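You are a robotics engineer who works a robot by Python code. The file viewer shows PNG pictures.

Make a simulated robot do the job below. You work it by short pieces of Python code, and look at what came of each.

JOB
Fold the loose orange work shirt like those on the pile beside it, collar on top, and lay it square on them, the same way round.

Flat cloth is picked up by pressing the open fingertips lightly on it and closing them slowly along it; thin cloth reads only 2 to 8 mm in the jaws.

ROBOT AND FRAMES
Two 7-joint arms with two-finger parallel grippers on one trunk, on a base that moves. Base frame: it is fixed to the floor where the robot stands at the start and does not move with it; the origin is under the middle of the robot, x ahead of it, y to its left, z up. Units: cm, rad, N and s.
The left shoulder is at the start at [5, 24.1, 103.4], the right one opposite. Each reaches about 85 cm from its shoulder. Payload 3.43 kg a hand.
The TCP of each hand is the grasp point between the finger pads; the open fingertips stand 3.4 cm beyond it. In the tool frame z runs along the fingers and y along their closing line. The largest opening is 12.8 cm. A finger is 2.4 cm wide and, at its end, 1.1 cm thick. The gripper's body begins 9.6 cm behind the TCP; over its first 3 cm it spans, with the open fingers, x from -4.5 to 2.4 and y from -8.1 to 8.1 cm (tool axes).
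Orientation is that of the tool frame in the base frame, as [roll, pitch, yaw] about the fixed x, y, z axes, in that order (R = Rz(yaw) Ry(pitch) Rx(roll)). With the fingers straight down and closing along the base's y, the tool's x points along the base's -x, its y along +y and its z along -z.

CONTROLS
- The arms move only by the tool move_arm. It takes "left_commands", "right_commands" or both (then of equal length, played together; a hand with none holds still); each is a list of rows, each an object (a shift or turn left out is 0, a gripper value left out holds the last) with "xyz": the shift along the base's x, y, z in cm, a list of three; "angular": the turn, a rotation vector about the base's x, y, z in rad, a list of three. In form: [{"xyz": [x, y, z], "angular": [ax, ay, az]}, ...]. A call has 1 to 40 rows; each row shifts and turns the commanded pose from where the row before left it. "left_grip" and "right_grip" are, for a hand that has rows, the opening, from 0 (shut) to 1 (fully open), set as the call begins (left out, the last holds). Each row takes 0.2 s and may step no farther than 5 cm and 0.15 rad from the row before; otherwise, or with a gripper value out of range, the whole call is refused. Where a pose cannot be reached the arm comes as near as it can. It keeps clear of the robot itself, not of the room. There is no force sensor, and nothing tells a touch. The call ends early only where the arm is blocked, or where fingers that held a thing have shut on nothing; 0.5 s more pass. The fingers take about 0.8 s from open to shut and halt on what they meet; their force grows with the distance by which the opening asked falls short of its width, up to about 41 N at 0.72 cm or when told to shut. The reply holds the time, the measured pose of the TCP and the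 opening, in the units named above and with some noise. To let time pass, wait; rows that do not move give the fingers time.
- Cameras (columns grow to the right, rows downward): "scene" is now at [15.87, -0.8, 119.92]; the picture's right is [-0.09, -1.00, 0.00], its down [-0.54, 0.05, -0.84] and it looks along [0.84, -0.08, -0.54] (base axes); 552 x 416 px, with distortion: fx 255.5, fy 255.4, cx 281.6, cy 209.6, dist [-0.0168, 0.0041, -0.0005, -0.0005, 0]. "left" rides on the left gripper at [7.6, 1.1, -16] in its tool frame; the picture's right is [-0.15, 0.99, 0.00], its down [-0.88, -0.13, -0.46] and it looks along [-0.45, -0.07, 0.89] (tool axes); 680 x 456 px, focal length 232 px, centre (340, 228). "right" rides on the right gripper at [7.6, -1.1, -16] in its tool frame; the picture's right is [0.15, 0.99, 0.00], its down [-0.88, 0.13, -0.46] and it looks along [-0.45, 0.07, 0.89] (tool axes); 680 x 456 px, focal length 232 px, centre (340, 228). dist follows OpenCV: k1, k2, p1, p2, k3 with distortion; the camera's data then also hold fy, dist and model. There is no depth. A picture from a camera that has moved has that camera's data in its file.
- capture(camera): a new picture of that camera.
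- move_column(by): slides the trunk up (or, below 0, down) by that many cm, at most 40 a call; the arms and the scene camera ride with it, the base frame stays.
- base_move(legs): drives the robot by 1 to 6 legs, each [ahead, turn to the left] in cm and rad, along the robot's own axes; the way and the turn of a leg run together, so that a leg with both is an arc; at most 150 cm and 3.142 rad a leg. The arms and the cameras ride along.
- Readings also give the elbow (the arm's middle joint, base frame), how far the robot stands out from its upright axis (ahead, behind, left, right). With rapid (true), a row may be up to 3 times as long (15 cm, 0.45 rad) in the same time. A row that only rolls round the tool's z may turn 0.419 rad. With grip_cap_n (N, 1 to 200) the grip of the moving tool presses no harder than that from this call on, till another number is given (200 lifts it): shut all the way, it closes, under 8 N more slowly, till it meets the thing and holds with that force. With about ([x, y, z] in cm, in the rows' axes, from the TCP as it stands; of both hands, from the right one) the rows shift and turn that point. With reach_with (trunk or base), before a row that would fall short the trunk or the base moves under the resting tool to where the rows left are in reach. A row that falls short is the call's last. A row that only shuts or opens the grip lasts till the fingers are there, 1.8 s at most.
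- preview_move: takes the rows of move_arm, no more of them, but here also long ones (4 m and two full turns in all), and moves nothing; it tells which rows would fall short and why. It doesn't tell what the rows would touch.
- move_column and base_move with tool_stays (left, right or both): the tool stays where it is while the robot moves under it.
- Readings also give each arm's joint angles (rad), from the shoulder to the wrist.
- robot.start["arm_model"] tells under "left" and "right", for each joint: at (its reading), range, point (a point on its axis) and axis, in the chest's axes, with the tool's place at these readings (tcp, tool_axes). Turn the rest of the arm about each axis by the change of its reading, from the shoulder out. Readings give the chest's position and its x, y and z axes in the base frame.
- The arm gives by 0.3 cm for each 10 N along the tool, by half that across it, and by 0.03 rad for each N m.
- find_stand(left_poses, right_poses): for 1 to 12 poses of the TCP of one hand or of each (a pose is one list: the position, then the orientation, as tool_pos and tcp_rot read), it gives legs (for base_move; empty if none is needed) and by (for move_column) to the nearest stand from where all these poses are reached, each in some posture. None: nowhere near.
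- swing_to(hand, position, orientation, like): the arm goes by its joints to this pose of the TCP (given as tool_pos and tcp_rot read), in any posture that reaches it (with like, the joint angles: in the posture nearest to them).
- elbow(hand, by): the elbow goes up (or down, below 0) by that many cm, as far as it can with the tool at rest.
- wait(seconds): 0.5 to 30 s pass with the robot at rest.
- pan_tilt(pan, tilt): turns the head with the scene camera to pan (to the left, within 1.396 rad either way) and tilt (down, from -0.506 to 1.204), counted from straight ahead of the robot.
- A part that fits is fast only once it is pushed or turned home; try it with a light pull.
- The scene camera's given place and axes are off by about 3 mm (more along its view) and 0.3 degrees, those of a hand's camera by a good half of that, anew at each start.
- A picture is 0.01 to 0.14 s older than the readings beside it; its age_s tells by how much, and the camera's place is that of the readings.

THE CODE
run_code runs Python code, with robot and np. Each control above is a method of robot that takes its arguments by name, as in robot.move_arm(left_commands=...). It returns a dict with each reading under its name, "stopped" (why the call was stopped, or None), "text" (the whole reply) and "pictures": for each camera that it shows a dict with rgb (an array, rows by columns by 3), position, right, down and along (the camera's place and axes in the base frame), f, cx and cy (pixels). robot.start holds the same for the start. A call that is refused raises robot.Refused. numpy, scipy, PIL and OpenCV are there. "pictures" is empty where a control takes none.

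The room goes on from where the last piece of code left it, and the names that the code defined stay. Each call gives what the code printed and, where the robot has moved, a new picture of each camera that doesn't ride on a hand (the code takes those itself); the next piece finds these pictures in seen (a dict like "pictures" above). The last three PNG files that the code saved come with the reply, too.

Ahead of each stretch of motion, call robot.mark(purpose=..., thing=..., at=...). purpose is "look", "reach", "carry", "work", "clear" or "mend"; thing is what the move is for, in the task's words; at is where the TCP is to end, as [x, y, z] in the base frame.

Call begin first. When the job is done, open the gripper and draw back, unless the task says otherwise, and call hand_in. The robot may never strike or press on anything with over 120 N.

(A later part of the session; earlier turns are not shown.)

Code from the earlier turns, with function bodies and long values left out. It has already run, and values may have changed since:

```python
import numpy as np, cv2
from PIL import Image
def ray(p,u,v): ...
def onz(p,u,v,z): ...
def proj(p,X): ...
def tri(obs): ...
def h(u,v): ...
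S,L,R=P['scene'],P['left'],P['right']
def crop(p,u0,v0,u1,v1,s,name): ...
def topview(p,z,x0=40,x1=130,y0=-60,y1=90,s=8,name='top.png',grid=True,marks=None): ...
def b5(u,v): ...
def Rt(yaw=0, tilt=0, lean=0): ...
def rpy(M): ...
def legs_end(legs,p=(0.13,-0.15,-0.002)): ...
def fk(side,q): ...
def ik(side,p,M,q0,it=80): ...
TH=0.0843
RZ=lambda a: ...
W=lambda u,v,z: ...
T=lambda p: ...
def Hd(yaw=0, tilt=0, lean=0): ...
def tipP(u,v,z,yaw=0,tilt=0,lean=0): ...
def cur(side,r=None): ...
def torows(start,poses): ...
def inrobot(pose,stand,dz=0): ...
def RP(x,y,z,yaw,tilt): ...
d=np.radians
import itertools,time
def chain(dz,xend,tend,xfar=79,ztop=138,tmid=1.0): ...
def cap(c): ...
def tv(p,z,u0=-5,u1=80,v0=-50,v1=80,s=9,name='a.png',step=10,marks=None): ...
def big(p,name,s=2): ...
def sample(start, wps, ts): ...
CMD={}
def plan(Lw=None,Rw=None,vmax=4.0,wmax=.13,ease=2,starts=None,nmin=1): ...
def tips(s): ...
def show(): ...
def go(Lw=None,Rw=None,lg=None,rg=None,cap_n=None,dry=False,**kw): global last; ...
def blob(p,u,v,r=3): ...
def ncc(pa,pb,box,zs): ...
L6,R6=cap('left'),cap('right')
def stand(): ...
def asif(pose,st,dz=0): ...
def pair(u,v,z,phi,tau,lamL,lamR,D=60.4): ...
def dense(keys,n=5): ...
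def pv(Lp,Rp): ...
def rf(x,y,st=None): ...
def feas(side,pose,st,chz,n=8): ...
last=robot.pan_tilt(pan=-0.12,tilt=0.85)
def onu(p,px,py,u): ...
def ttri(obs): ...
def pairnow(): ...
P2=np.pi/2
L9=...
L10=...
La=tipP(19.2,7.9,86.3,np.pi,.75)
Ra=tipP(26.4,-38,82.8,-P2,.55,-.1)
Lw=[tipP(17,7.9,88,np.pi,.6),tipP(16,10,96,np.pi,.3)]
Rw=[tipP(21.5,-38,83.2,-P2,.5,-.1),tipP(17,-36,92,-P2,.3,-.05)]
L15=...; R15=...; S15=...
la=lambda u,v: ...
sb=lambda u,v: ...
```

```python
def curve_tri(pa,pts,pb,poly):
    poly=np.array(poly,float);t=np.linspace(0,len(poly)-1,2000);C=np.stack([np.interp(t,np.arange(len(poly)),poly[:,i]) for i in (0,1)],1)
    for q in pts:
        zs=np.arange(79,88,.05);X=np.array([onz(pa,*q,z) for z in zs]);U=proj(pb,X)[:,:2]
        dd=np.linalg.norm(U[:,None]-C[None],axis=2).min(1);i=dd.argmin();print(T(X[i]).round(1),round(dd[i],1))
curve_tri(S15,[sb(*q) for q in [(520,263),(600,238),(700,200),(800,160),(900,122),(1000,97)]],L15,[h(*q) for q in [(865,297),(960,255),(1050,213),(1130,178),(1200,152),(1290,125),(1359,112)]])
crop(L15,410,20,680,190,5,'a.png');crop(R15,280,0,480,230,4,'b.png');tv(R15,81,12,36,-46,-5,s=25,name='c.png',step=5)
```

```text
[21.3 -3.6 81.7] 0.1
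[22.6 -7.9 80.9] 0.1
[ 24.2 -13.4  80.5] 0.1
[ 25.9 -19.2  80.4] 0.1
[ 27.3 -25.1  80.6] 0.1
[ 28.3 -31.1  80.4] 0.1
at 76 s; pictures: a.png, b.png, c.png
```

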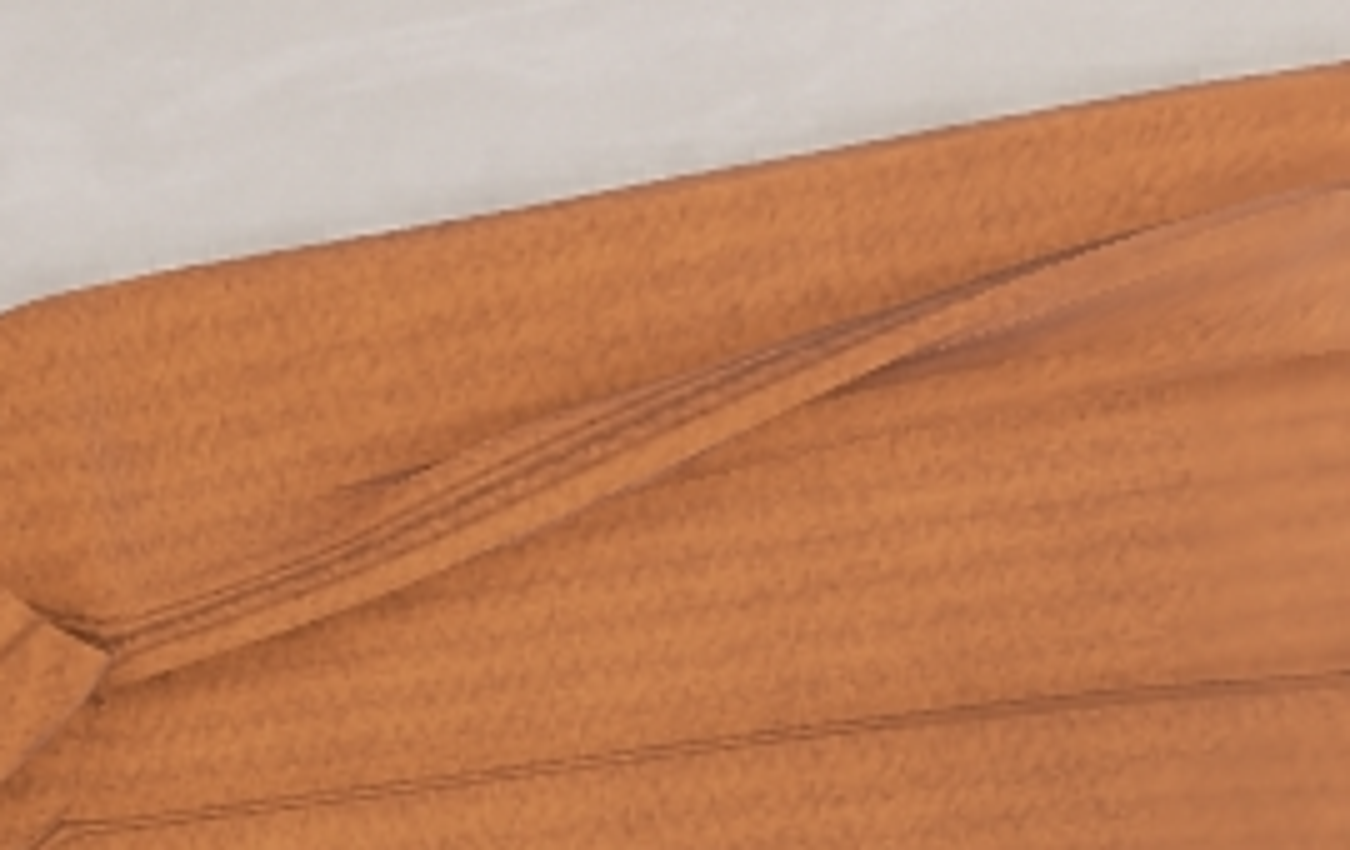

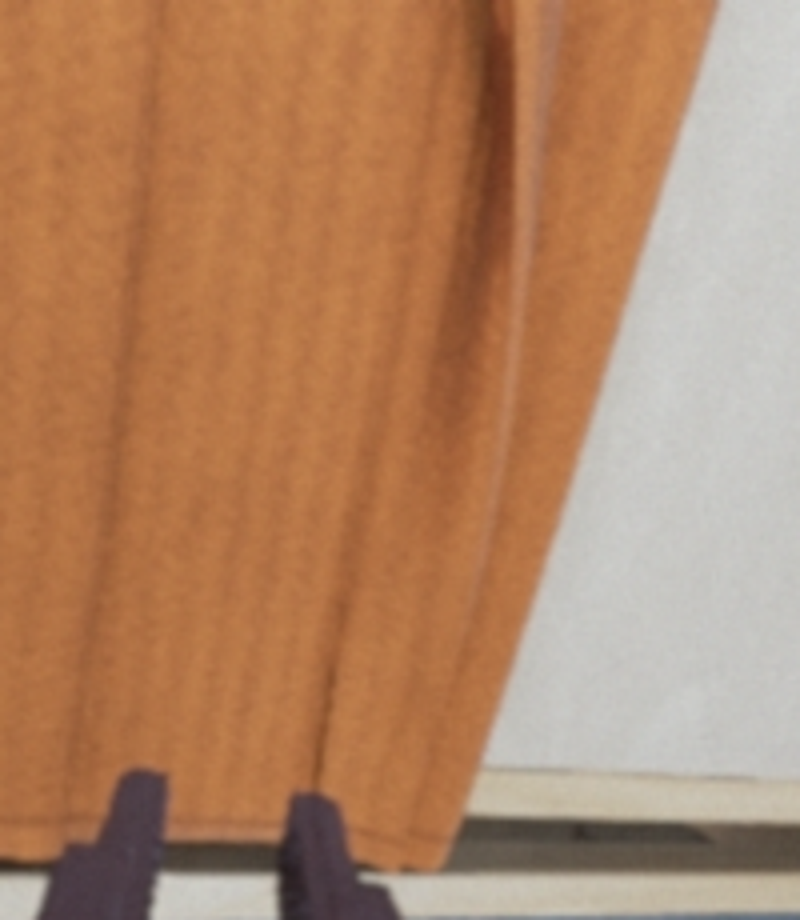

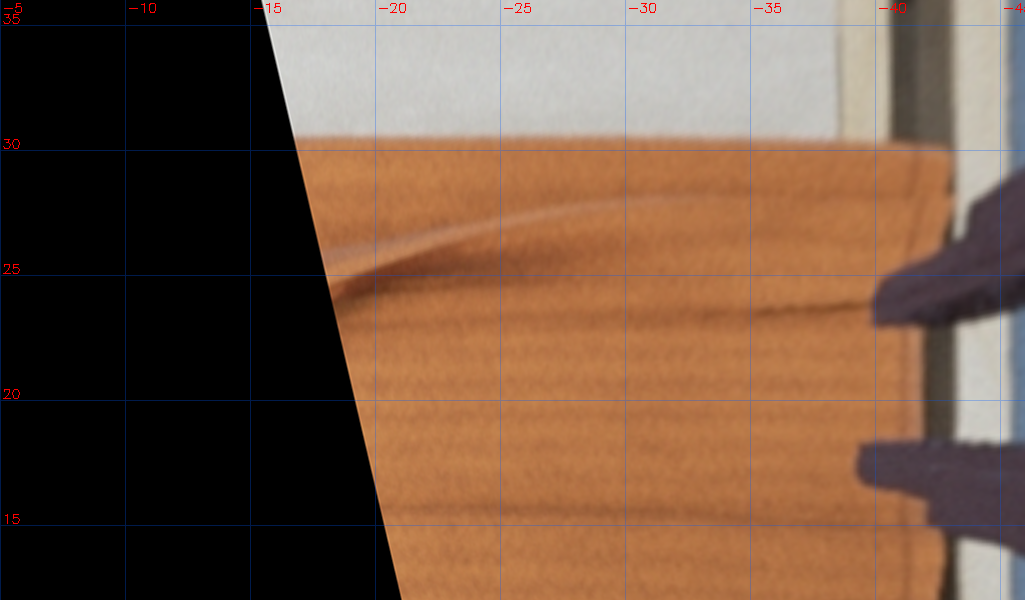

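```python
Lw=[tipP(16.8,10,90,2.0,.1),tipP(17,10,83.4,P2,0)]
print(pv(Lw+[tipP(14,9.6,88,P2,.15),tipP(10.8,9.3,83,P2,.3)],None))
robot.mark(purpose='mend',thing='rolled sleeve of the shirt',at=Lw[-1][0].round(1).tolist())
Lw=[tipP(16.8,10,89.5,1.7,.03),tipP(17,10,83.4,P2,0)]
if go(Lw,None,lg=5,vmax=2.5,wmax=.14):
    S16,L16=cap('scene'),cap('left');big(L16,'b.png');crop(L16,230,100,480,260,6,'a.png')
```

```text
every row is in reach
t 79.6 stopped None | L tip [16.99 10.   83.48] gap 5.04 | R tip [ 17.01 -35.98  92.01] gap 2.57
at 80 s; pictures: scene, b.png, a.png
```

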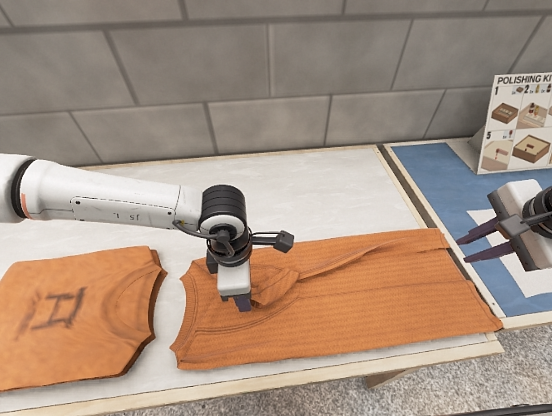

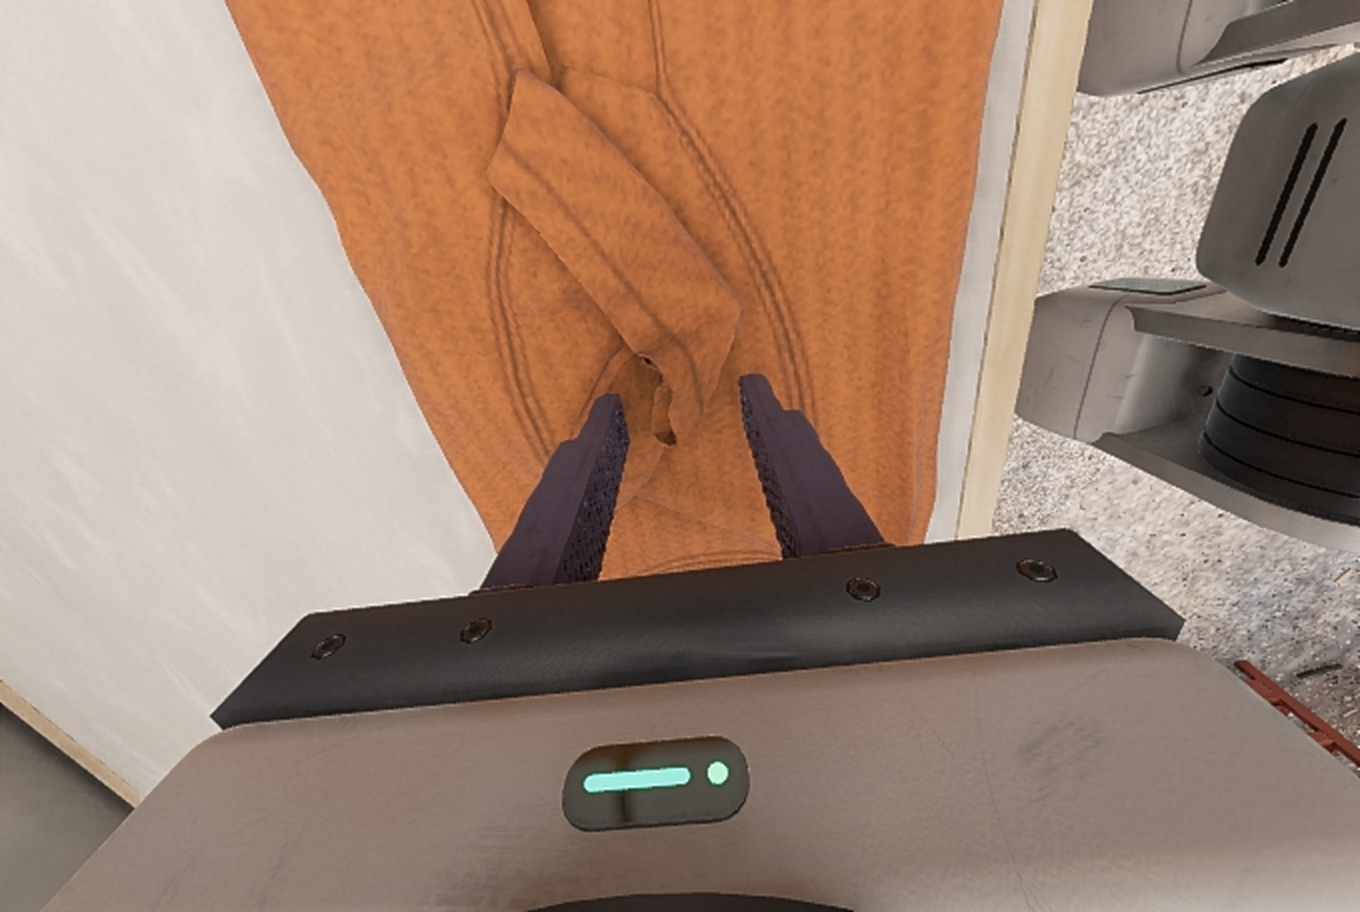

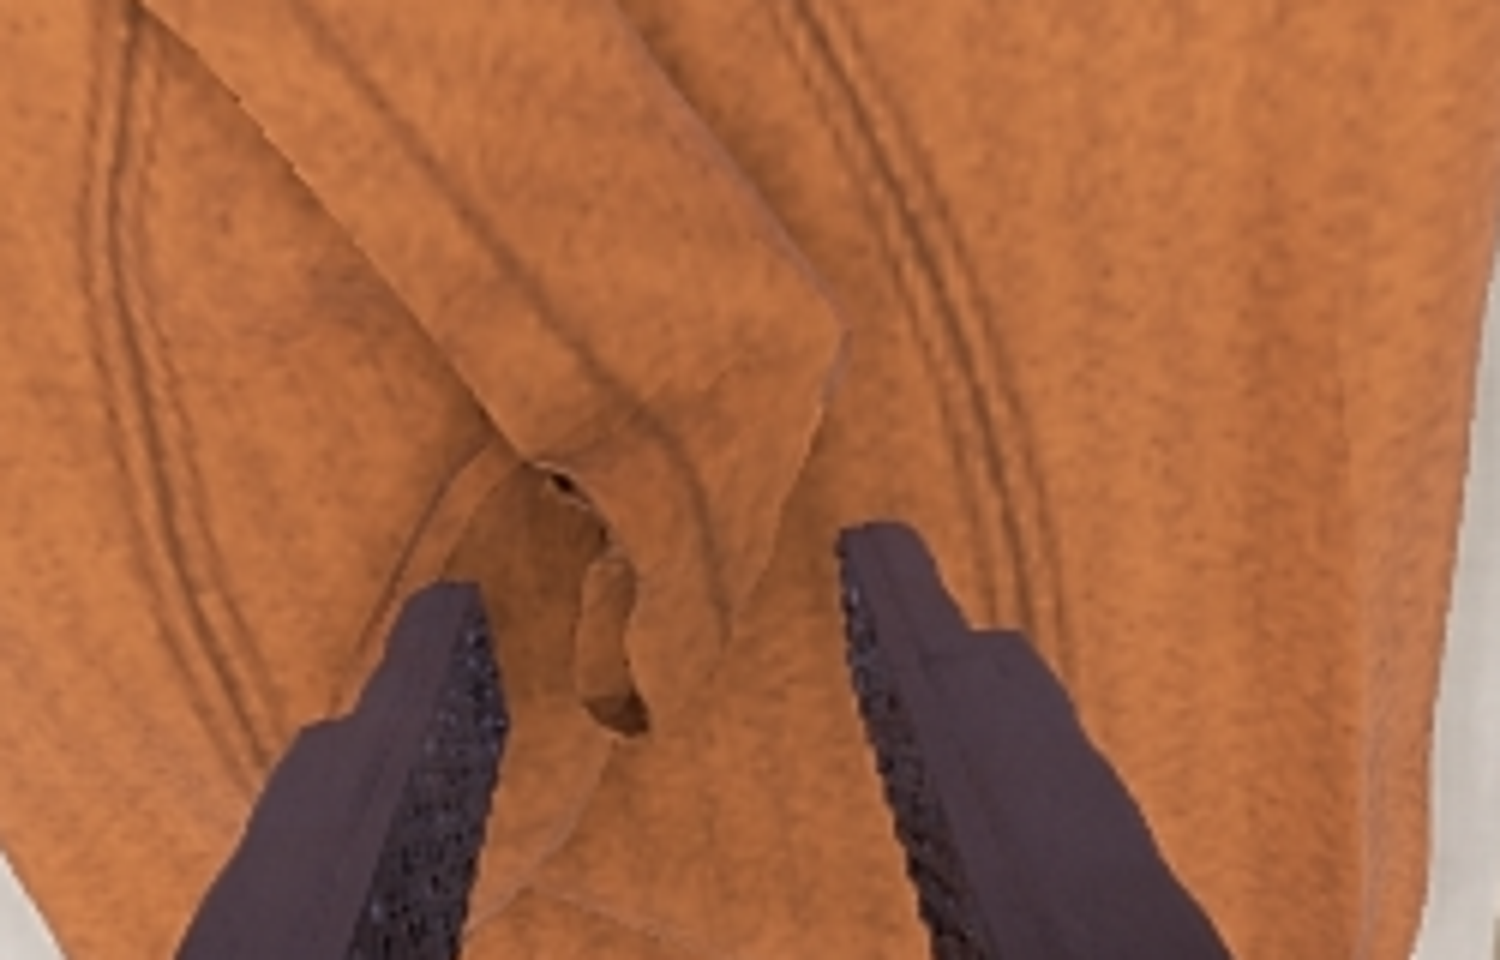

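```python
robot.mark(purpose='mend',thing='rolled sleeve of the shirt',at=tipP(12,9.3,84,P2,.3)[0].round(1).tolist())
go([tipP(17,10,83.3,P2,0)],None,lg=0,cap_n=200,ease=0)
if last['left_finger_gap']>.12:
    go([tipP(16,9.8,88,P2,.1),tipP(13.5,9.5,88,P2,.2),tipP(11.5,9.3,84.5,P2,.3)],None,vmax=1.8,ease=1)
S17,L17=cap('scene'),cap('left');big(L17,'b.png');tv(S17,80.8,-5,45,-55,45,s=12,name='a.png',step=5)
```

```text
t 80.3 stopped None | L tip [17.01 10.03 83.39] gap 1.03 | R tip [ 17.   -35.97  92.02] gap 2.57
t 82.7 stopped None | L tip [11.48  9.3  84.63] gap 0.31 | R tip [ 17.01 -35.96  92.02] gap 2.57
at 83 s; pictures: scene, b.png, a.png
```

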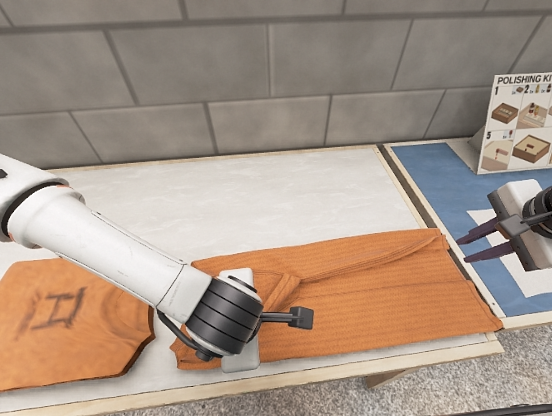

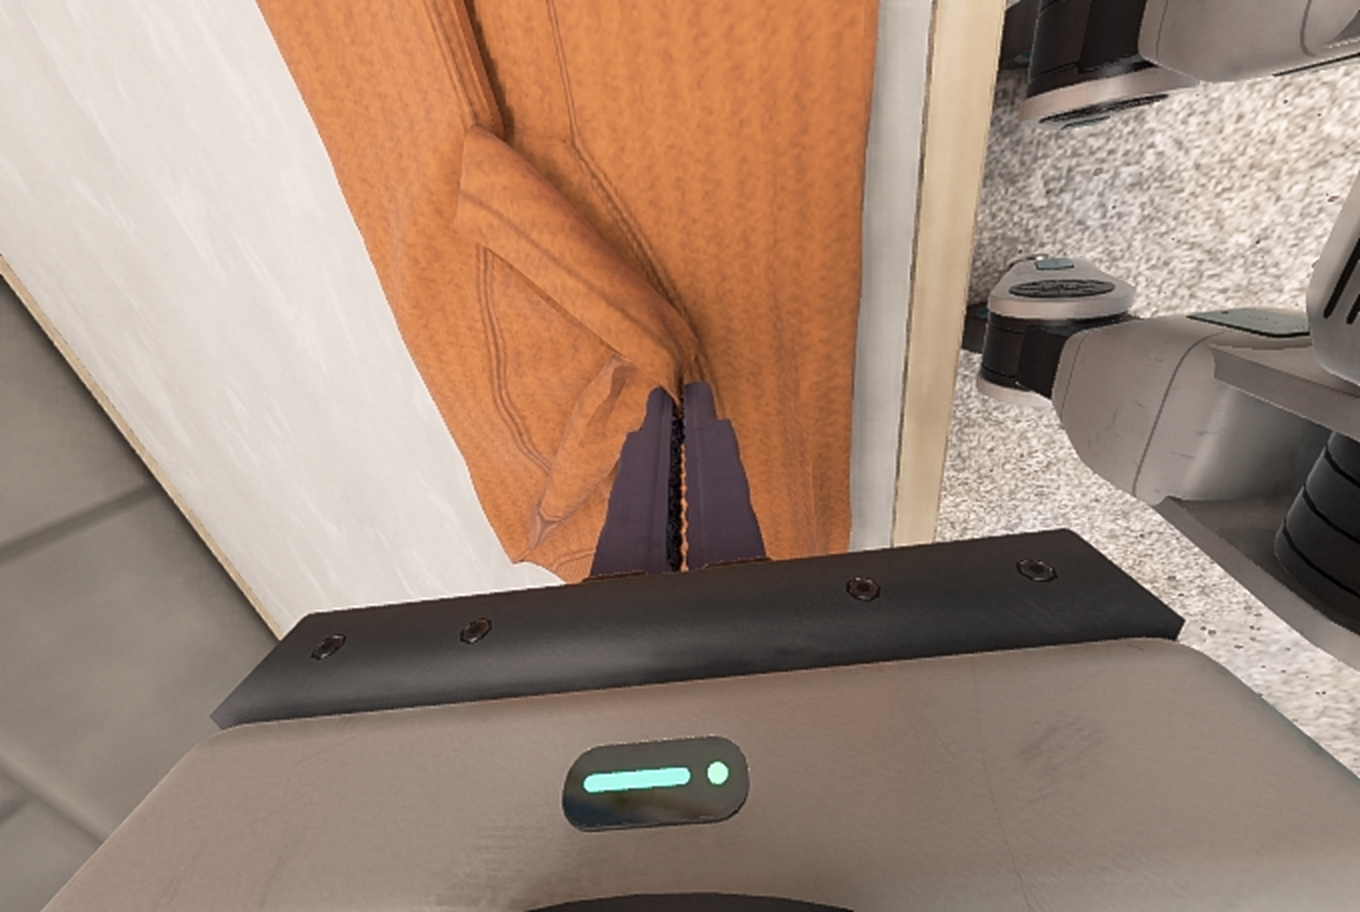

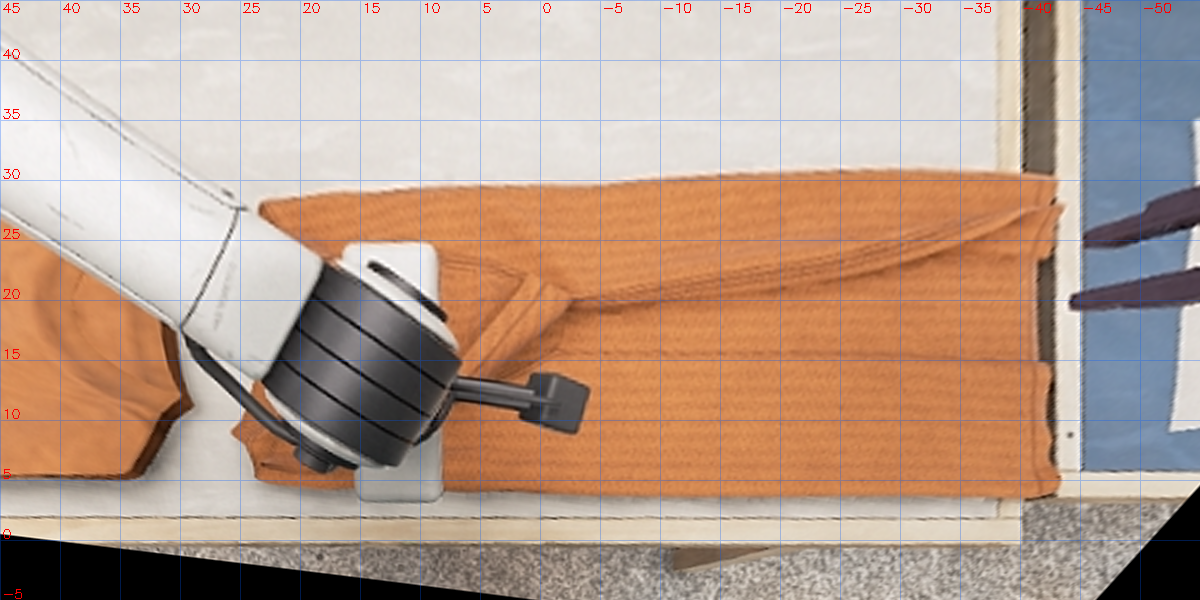

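```python
robot.mark(purpose='mend',thing='rolled sleeve of the shirt',at=tipP(11.2,9.3,82.2,P2,.35)[0].round(1).tolist())
go([tipP(11.2,9.3,82.2,P2,.35)],None,vmax=1.5,ease=0)
robot.mark(purpose='clear',thing='sleeve of the shirt',at=tipP(11,9.3,96,2.2,.1)[0].round(1).tolist())
go([tipP(10.4,9.3,82.5,P2,.3)],None,lg=2.4,nmin=3,ease=0)
go([tipP(8.5,9.3,84,P2,.2),tipP(13,11,96,2.0,.1)],None,vmax=3,ease=1)
S18,L18=cap('scene'),cap('left');big(L18,'b.png');tv(S18,80.8,-5,45,-55,45,s=12,name='a.png',step=5)
```

```text
t 83.6 stopped None | L tip [11.21  9.32 82.27] gap 0.31 | R tip [ 17.   -35.97  92.02] gap 2.57
t 84.8 stopped None | L tip [10.36  9.29 82.56] gap 2.42 | R tip [ 17.   -35.95  92.02] gap 2.57
t 87.0 stopped None | L tip [12.98 11.09 96.12] gap 2.42 | R tip [ 17.   -35.96  92.01] gap 2.57
at 87 s; pictures: scene, b.png, a.png
```

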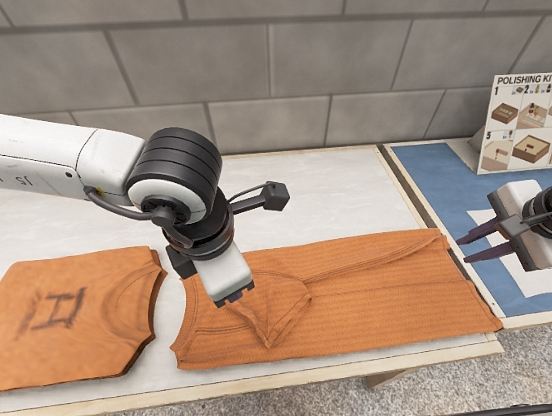

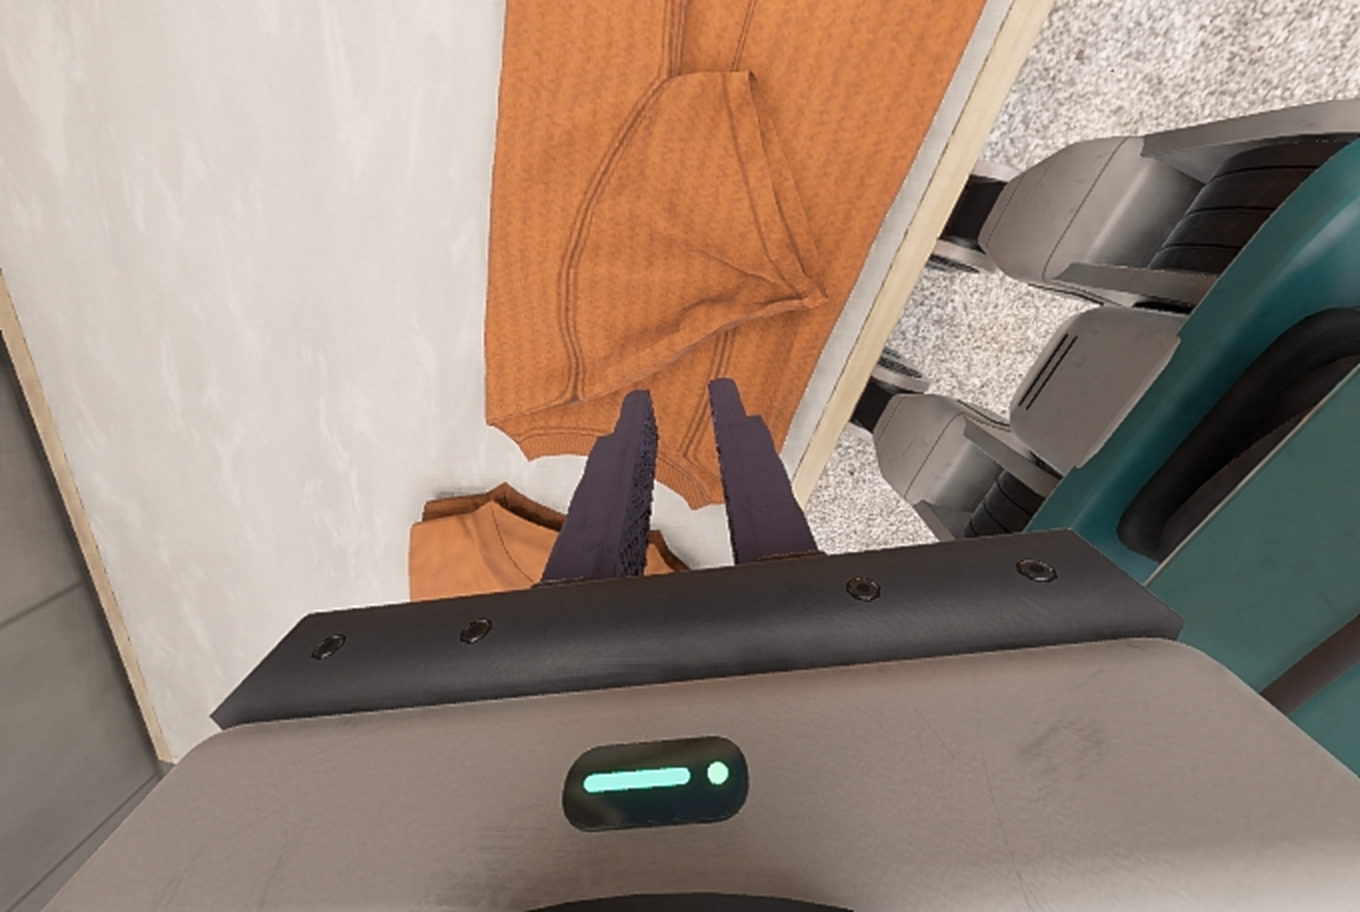

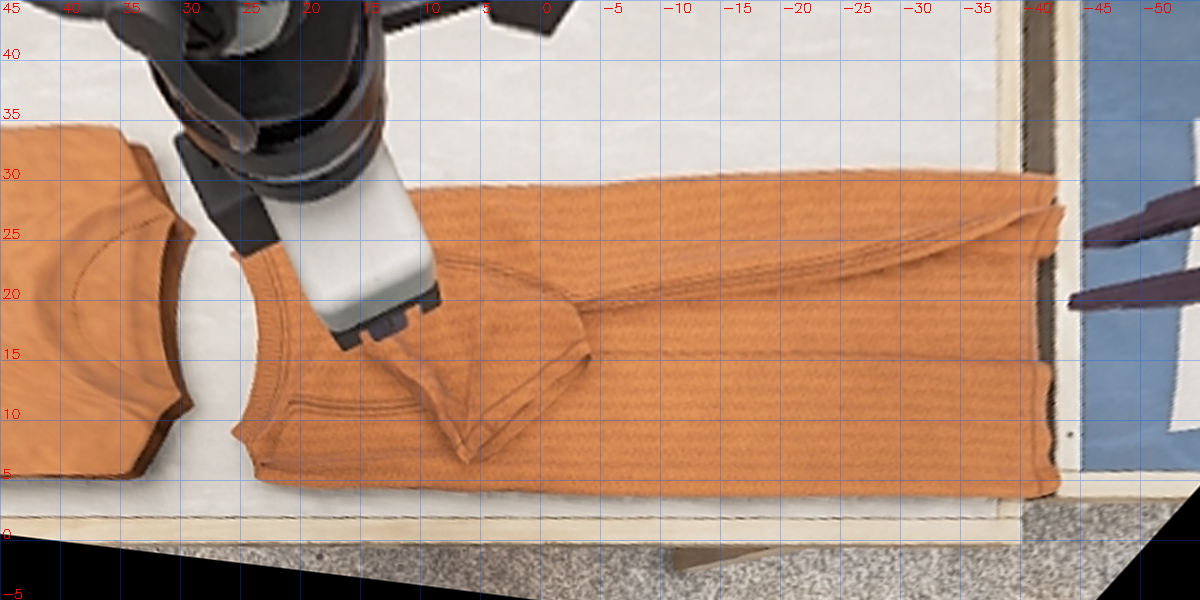

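```python
ims=[tv(p,0,-130,60,-60,260,s=2.2,name=None,step=20) for p in (L,R6,L10,L18)]
Image.fromarray(np.vstack([np.hstack(ims[:2]),np.hstack(ims[2:])])).save('a.png')
print('red',ttri([(L10,*h(1228,622)),(L9,*h(1288,665)),(L16,*h(1238,661))]))
print('left leg',T([47.34,82.19,0]))
for X,Y in [(55,-20),(55,20),(55,60),(50,90),(50,110)]:
    a=robot.find_stand(left_poses=[list(W(X,Y,83.5))+rpy(Hd(np.pi))])
    if a['legs']:
        e=legs_end(a['legs'],last['robot x, y, heading']);print(X,Y,a['by'],T([e[0],e[1],0]).round(1),round(e[2]-TH,2))
    else: print(X,Y,a['text'])
```

```text
red (array([-151.1,  161.9,   -5. ]), [0.28, 0.22, 0.13])
left leg [ 4.68662654 90.61717956  0.        ]
55 -20 -10.0 [-21.6  -8.6   0. ] -1.58
55 20 -20.0 [-21.5   6.4   0. ] -1.06
55 60 -20.0 [-21.2  36.4   0. ] -1.06
50 90 -10.0 [-20.9  66.4   0. ] -0.53
50 110 0.0 [  2.1 126.2   0. ] -0.53
at 87 s; pictures: scene, a.png
```

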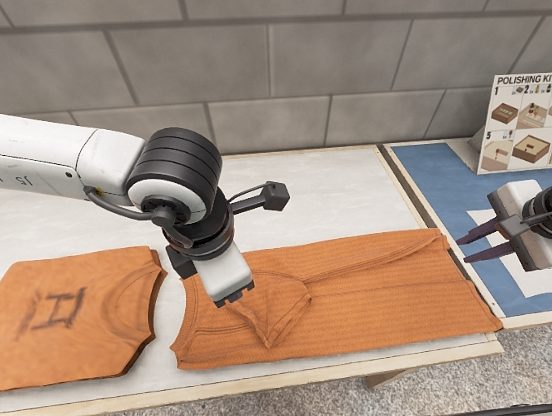

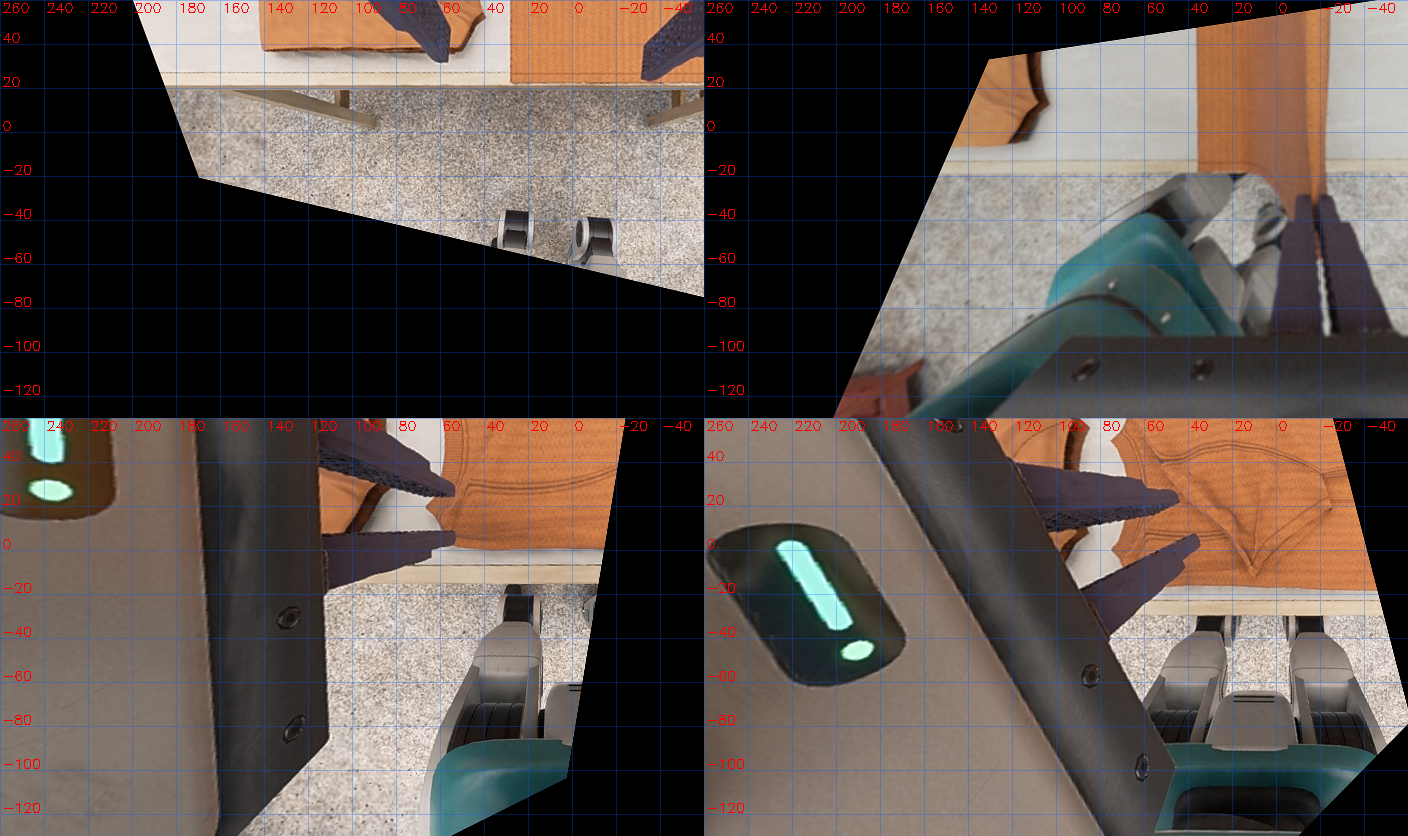

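```python
s=stand();print(s)
for n,o in [('thigh corner',[(L9,*h(1053,343)),(L10,*h(972,313)),(L16,*h(1093,440))]),('thigh screw',[(L16,*h(1206,390)),(L18,*h(1003,447))]),('teal corner',[(L10,*h(1172,350)),(L18,*h(1027,529))])]:
    X,e=ttri(o);print(n,(X-[s[0],s[1],0]).round(1),e)
for (px,py) in [(1150,355),(1250,375),(1359,376)]:
    for z in (70,80,90): print(px,z,(T(onz(L10,*h(px,py),z))-[s[0],s[1],0]).round(1),end=' | ')
    print()
for X,Y in [(45,-20),(45,40)]:
  for zz in (110,):
    a=robot.find_stand(left_poses=[list(W(58,Y,zz))+rpy(Hd(np.pi))])
    if a['legs']:
        e=legs_end(a['legs'],last['robot x, y, heading']);print(X,Y,a['by'],T([e[0],e[1],0]).round(1),round(e[2]-TH,2))
    else: print(X,Y,a['text'])
```

```text
(np.float64(-21.459890124653537), np.float64(6.369545967947588), -0.009300000000000003)
thigh corner [ 5.5 17.8 67.5] [0.31, 0.38, 0.29]
thigh screw [10.4  6.6 80.1] [1.59, 1.59]
teal corner [ 77.9 -20.5 163.1] [1.48, 1.48]
1150 70 [-6.9 22.4 70. ] | 1150 80 [ 2.1 17.9 80. ] | 1150 90 [11.1 13.3 90. ] | 
1250 70 [-15.   25.2  70. ] | 1250 80 [-3.8 19.9 80. ] | 1250 90 [ 7.4 14.6 90. ] | 
1359 70 [-23.1  26.4  70. ] | 1359 80 [-9.7 20.8 80. ] | 1359 90 [ 3.7 15.1 90. ] | 
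45 -20 0.0 [-21.6  -8.6   0. ] -1.58
45 40 0.0 [-21.2  36.4   0. ] -1.58
at 87 s; pictures: scene
```

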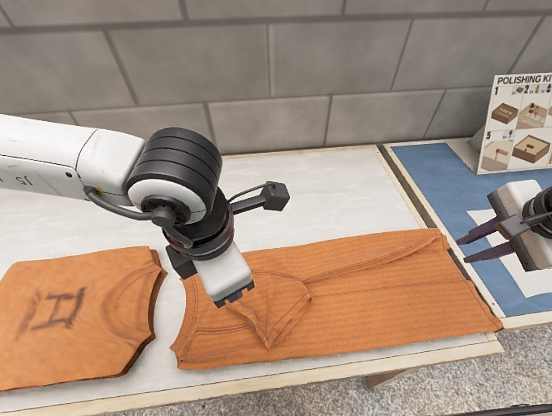

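```python
def two(v,z,lean,un=7.5,uf=26.5,tR=.45,tL=0,yL=np.pi,yR=np.pi):
    return tipP(uf,v,z,yL,tL,lean),tipP(un,v,z,yR,tR,lean)
st=(-23.3,0,-P2)
def test(seq,st,dz=0):
    Lp=[asif(a,st,dz) for a,b in seq];Rp=[asif(b,st,dz) for a,b in seq]
    Lp=[asif(tipP(st[0]+35,st[1]-45,100,np.pi-.3),st)]+Lp;Rp=[asif(tipP(st[0]-5,st[1]-45,100,np.pi+.6),st)]+Rp
    return pv(Lp,Rp)
for dz in (0,-12):
 for tR in (.3,.5,.7):
  for lean in (-.35,0,.35):
    ok=[]
    for x in (20,25,30,35,40,45,50,55,60):
        t=test([two(-x,90,lean,tR=tR),two(-x,80.5,lean,tR=tR)],st,dz)
        ok.append('%d:%s'%(x,'ok' if 'every' in t else ('L' if 'left hand' in t else '')+('R' if 'right hand' in t else '')))
    print(dz,tR,lean,' '.join(ok))
```

```text
0 0.3 -0.35 20:R 25:R 30:R 35:R 40:R 45:R 50:R 55:R 60:R
0 0.3 0 20:R 25:R 30:R 35:R 40:R 45:R 50:R 55:R 60:LR
0 0.3 0.35 20:R 25:R 30:R 35:R 40:R 45:R 50:LR 55:LR 60:LR
0 0.5 -0.35 20:R 25:R 30:R 35:R 40:R 45:R 50:R 55:R 60:R
0 0.5 0 20:R 25:R 30:R 35:R 40:R 45:R 50:R 55:R 60:LR
0 0.5 0.35 20:R 25:R 30:R 35:R 40:R 45:R 50:LR 55:LR 60:LR
0 0.7 -0.35 20:R 25:R 30:ok 35:ok 40:ok 45:ok 50:R 55:R 60:R
0 0.7 0 20:ok 25:ok 30:ok 35:ok 40:ok 45:R 50:R 55:R 60:LR
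0 0.7 0.35 20:ok 25:ok 30:ok 35:R 40:R 45:R 50:LR 55:LR 60:LR
-12 0.3 -0.35 20:R 25:R 30:R 35:R 40:R 45:R 50:R 55:R 60:R
-12 0.3 0 20:R 25:R 30:R 35:R 40:R 45:R 50:R 55:R 60:R
-12 0.3 0.35 20:R 25:R 30:R 35:R 40:R 45:R 50:R 55:LR 60:LR
-12 0.5 -0.35 20:R 25:R 30:R 35:R 40:R 45:R 50:R 55:R 60:R
-12 0.5 0 20:R 25:R 30:R 35:R 40:R 45:R 50:R 55:R 60:R
-12 0.5 0.35 20:R 25:R 30:R 35:R 40:R 45:R 50:R 55:LR 60:LR
-12 0.7 -0.35 20:R 25:R 30:ok 35:ok 40:ok 45:ok 50:ok 55:R 60:R
-12 0.7 0 20:ok 25:ok 30:ok 35:ok 40:ok 45:ok 50:R 55:R 60:R
-12 0.7 0.35 20:ok 25:ok 30:ok 35:ok 40:ok 45:R 50:R 55:LR 60:LR
at 87 s; pictures: scene
```

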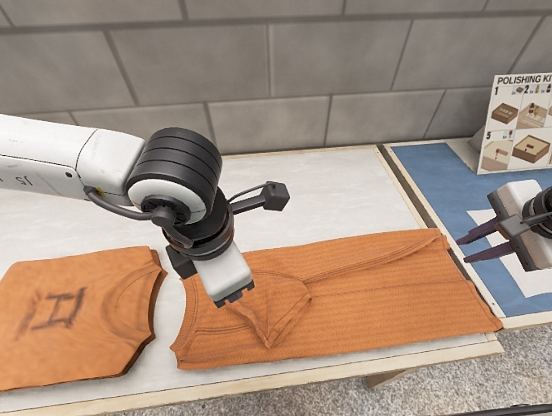

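```python
t0=time.time()
def okrange(a,lean,tR,dz=0,u=-21.5,z=80.5,tL=0):
    st=(u,0,d(a));ok=[]
    for v in range(-70,31,5):
        A,B=two(v,z,lean,tR=tR,tL=tL)
        # quick own reach filter
        pa,_=inrobot((A[0]-23.6*A[1][:,2],A[1]),st,122.4+dz);pb,_=inrobot((B[0]-23.6*B[1][:,2],B[1]),st,122.4+dz)
        if np.linalg.norm(pa-[5,24.1,0])>61.5 or np.linalg.norm(pb-[5,-24.1,0])>61.5: continue
        seq=[two(v,z+10,lean,tR=tR,tL=tL),(A,B)]
        Lp=[asif(p,st,dz) for p,q in seq];Rp=[asif(q,st,dz) for p,q in seq]
        if 'every' in pv(Lp,Rp): ok.append(v)
    return ok
for a in (-70,-55,-40,-25,-10):
    for lean in (0,):
        for tR in (0.15,.45):
            print(a,lean,tR,okrange(a,lean,tR),round(time.time()-t0))
```

```text
-70 0 0.15 [-45, -40, -35, -30, -25] 6
-70 0 0.45 [-50, -45, -40, -35, -30, -25, -20, -15] 13
-55 0 0.15 [-40, -35, -30, -25, -20, -15, -10] 16
-55 0 0.45 [-40, -35, -30, -25, -20, -15] 21
-40 0 0.15 [-35, -30, -25, -20, -15, -10, -5] 25
-40 0 0.45 [-35, -30, -25, -20, -15] 28
-25 0 0.15 [-25, -20, -15, -10, -5, 0] 31
-25 0 0.45 [-25, -20] 34
-10 0 0.15 [-15, -10, -5, 0, 5, 10] 36
-10 0 0.45 [] 41
at 87 s; pictures: scene
```

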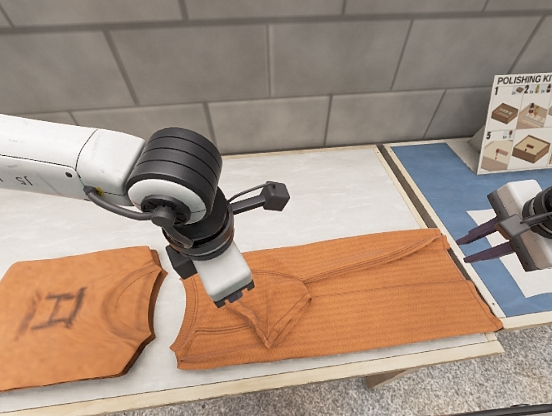

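```python
t0=time.time()
def twoB(v,z,lean,un=7.5,uf=26.5,tN=.1,tF=0):   # left near, right far
    return tipP(un,v,z,np.pi,tN,lean),tipP(uf,v,z,np.pi,tF,lean)
def pvs(seq,st,dz=0): return pv([asif(p,st,dz) for p,q in seq],[asif(q,st,dz) for p,q in seq])
def short(t): return 'ok' if 'every' in t else ('L' if 'left hand' in t else '')+('R' if 'right hand' in t else '')
for a in (-12,-6,0,6):
    st=(-21.5,6.4,d(a))
    o1=[(l,short(pvs([two(-5,105,0,tR=.1),two(19.5,83,l,tR=.1)],st))) for l in (-.3,-.15,0,.15)]
    pre=(tipP(10,25,100,np.pi),tipP(22,-20,100,np.pi))
    o2=[(l,short(pvs([pre,twoB(-8,92,l),twoB(-8,80.5,l)],st))) for l in (0,.15,.3,.45)]
    print(a,o1,o2,round(time.time()-t0))
```

```text
-12 [(-0.3, 'R'), (-0.15, 'R'), (0, 'R'), (0.15, 'ok')] [(0, 'ok'), (0.15, 'ok'), (0.3, 'L'), (0.45, 'L')] 3
-6 [(-0.3, 'R'), (-0.15, 'R'), (0, 'R'), (0.15, 'ok')] [(0, 'ok'), (0.15, 'ok'), (0.3, 'L'), (0.45, 'L')] 5
0 [(-0.3, 'R'), (-0.15, 'R'), (0, 'ok'), (0.15, 'ok')] [(0, 'ok'), (0.15, 'L'), (0.3, 'L'), (0.45, 'L')] 7
6 [(-0.3, 'LR'), (-0.15, 'L'), (0, 'L'), (0.15, 'L')] [(0, 'L'), (0.15, 'L'), (0.3, 'L'), (0.45, 'L')] 9
at 87 s; pictures: scene
```

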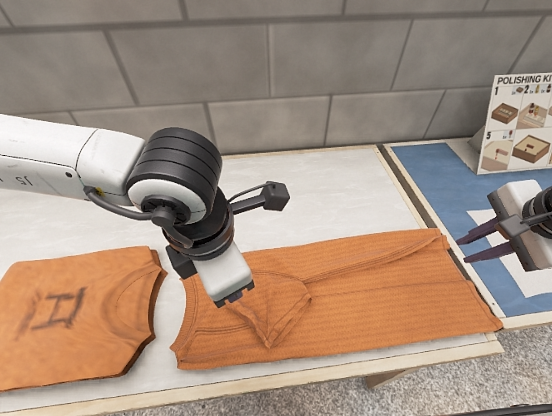

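```python
t0=time.time()
for a in (-55,-60,-65):
    st=(-21.5,6.4,d(a))
    print(a,[(tR,tL,short(pvs([two(-38,90,0,7.3,26.8,tR,tL),two(-38,80.2,0,7.3,26.8,tR,tL)],st))) for tR in (.1,.3) for tL in (0,.2)])
for v in (-16,-12,-8):
  for tR in (.1,.25):
    out=[]
    for a in (-62,-50,-35,-20,-6):
        st=(-21.5,6.4,d(a));out.append(short(pvs([two(v-4,101,0,7.3,26.8,tR,.1),two(v,102,0,7.3,26.8,tR,.1)],st)))
    print(v,tR,out,round(time.time()-t0))
```

```text
-55 [(0.1, 0, 'L'), (0.1, 0.2, 'ok'), (0.3, 0, 'L'), (0.3, 0.2, 'ok')]
-60 [(0.1, 0, 'ok'), (0.1, 0.2, 'ok'), (0.3, 0, 'ok'), (0.3, 0.2, 'ok')]
-65 [(0.1, 0, 'ok'), (0.1, 0.2, 'ok'), (0.3, 0, 'ok'), (0.3, 0.2, 'ok')]
-16 0.1 ['ok', 'ok', 'ok', 'ok', 'L'] 3
-16 0.25 ['ok', 'ok', 'ok', 'ok', 'LR'] 4
-12 0.1 ['ok', 'ok', 'ok', 'ok', 'L'] 5
-12 0.25 ['ok', 'ok', 'ok', 'ok', 'LR'] 5
-8 0.1 ['R', 'ok', 'ok', 'ok', 'ok'] 6
-8 0.25 ['ok', 'ok', 'ok', 'ok', 'R'] 7
at 87 s; pictures: scene
```

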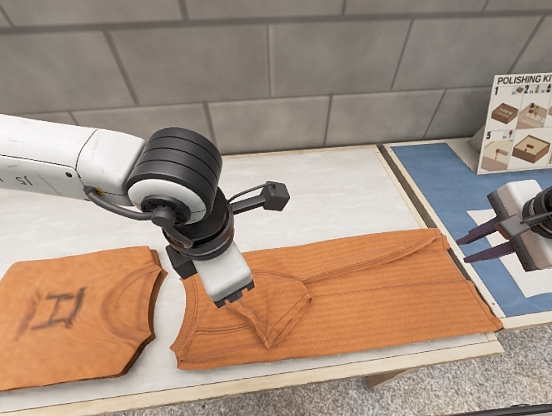

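```python
UN,UF=7.3,26.8
A,B=two(-38,86.5,0,UN,UF,.1,.2)
robot.mark(purpose='reach',thing='hem of the shirt',at=A[0].round(1).tolist())
last=robot.base_move(legs=[[0,d(-56)-stand()[2]]]);CMD.clear();show();print(stand())
if go([A],[B],lg=4.4,rg=4.4,vmax=4.5,wmax=.14):
    S19,L19,R19=cap('scene'),cap('left'),cap('right');tv(S19,80.6,-5,45,-55,45,s=12,name='a.png',step=5);tv(L19,80.5,10,40,-55,-15,s=22,name='b.png',step=5);tv(R19,80.5,-5,25,-55,-15,s=22,name='c.png',step=5)
```

```text
t 90.0 stopped None | L tip [  2.13 -19.34  96.09] gap 2.42 | R tip [-34.4  -49.21  92.03] gap 2.57
(np.float64(-21.478837565808988), np.float64(6.501610325264999), -0.9743)
t 94.2 stopped None | L tip [ 26.92 -37.95  86.56] gap 4.42 | R tip [  7.32 -38.01  86.47] gap 4.37
at 94 s; pictures: scene, a.png, b.png, c.png
```

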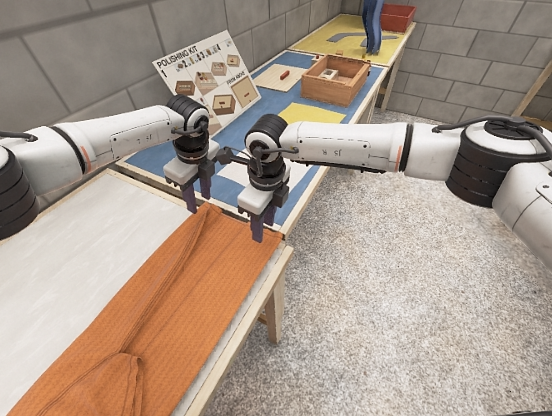

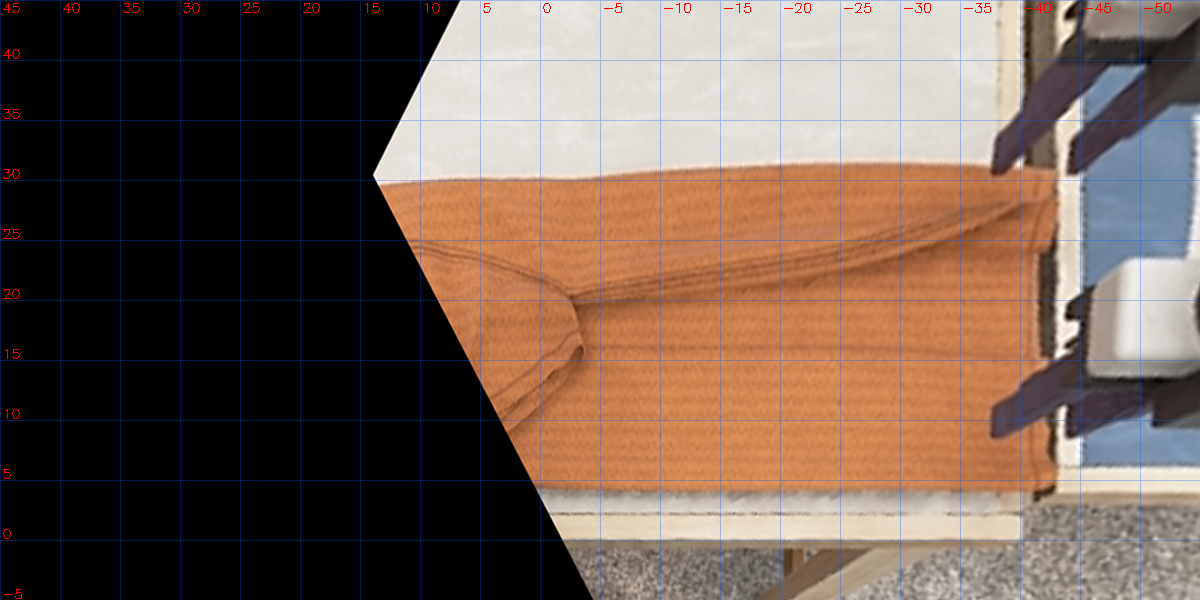

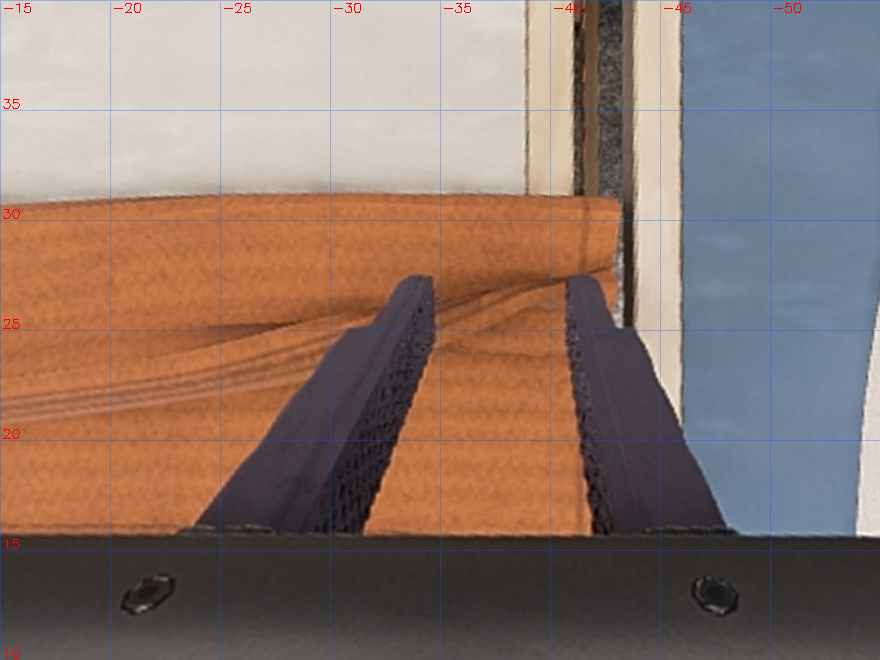

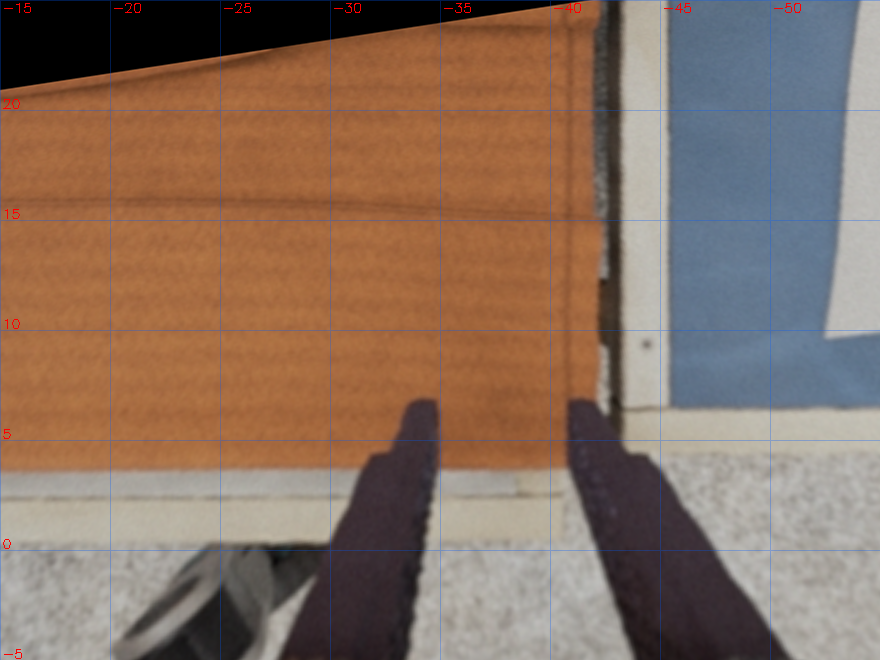

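```python
zl,zr=80.6,80.25
A=tipP(27.1,-37.5,zl,np.pi,.2);B=tipP(7.3,-37.5,zr,np.pi,.1)
robot.mark(purpose='reach',thing='hem of the shirt',at=A[0].round(1).tolist())
go([A],[B],lg=4.7,rg=4.7,vmax=1.8)
dl,dr=tips('left')[2]-zl,tips('right')[2]-zr;print(dl,dr)
if .12<dl<.7 and .12<dr<.7:
    A=tipP(27.1,-35.6,zl+dl-.33,np.pi,.2);B=tipP(7.3,-35.6,zr+dr-.33,np.pi,.1)
    go([A],[B],lg=0,rg=0,cap_n=7,nmin=15,ease=0)
L20,R20=cap('left'),cap('right');big(L20,'b.png');big(R20,'c.png')
```

```text
t 95.6 stopped None | L tip [ 27.08 -37.53  80.88] gap 4.73 | R tip [  7.3  -37.58  80.52] gap 4.66
0.27913152668641317 0.26733125327274365
t 99.3 stopped None | L tip [ 27.06 -35.64  80.84] gap 0.31 | R tip [  7.39 -35.74  80.57] gap 1.39
at 99 s; pictures: scene, b.png, c.png
```

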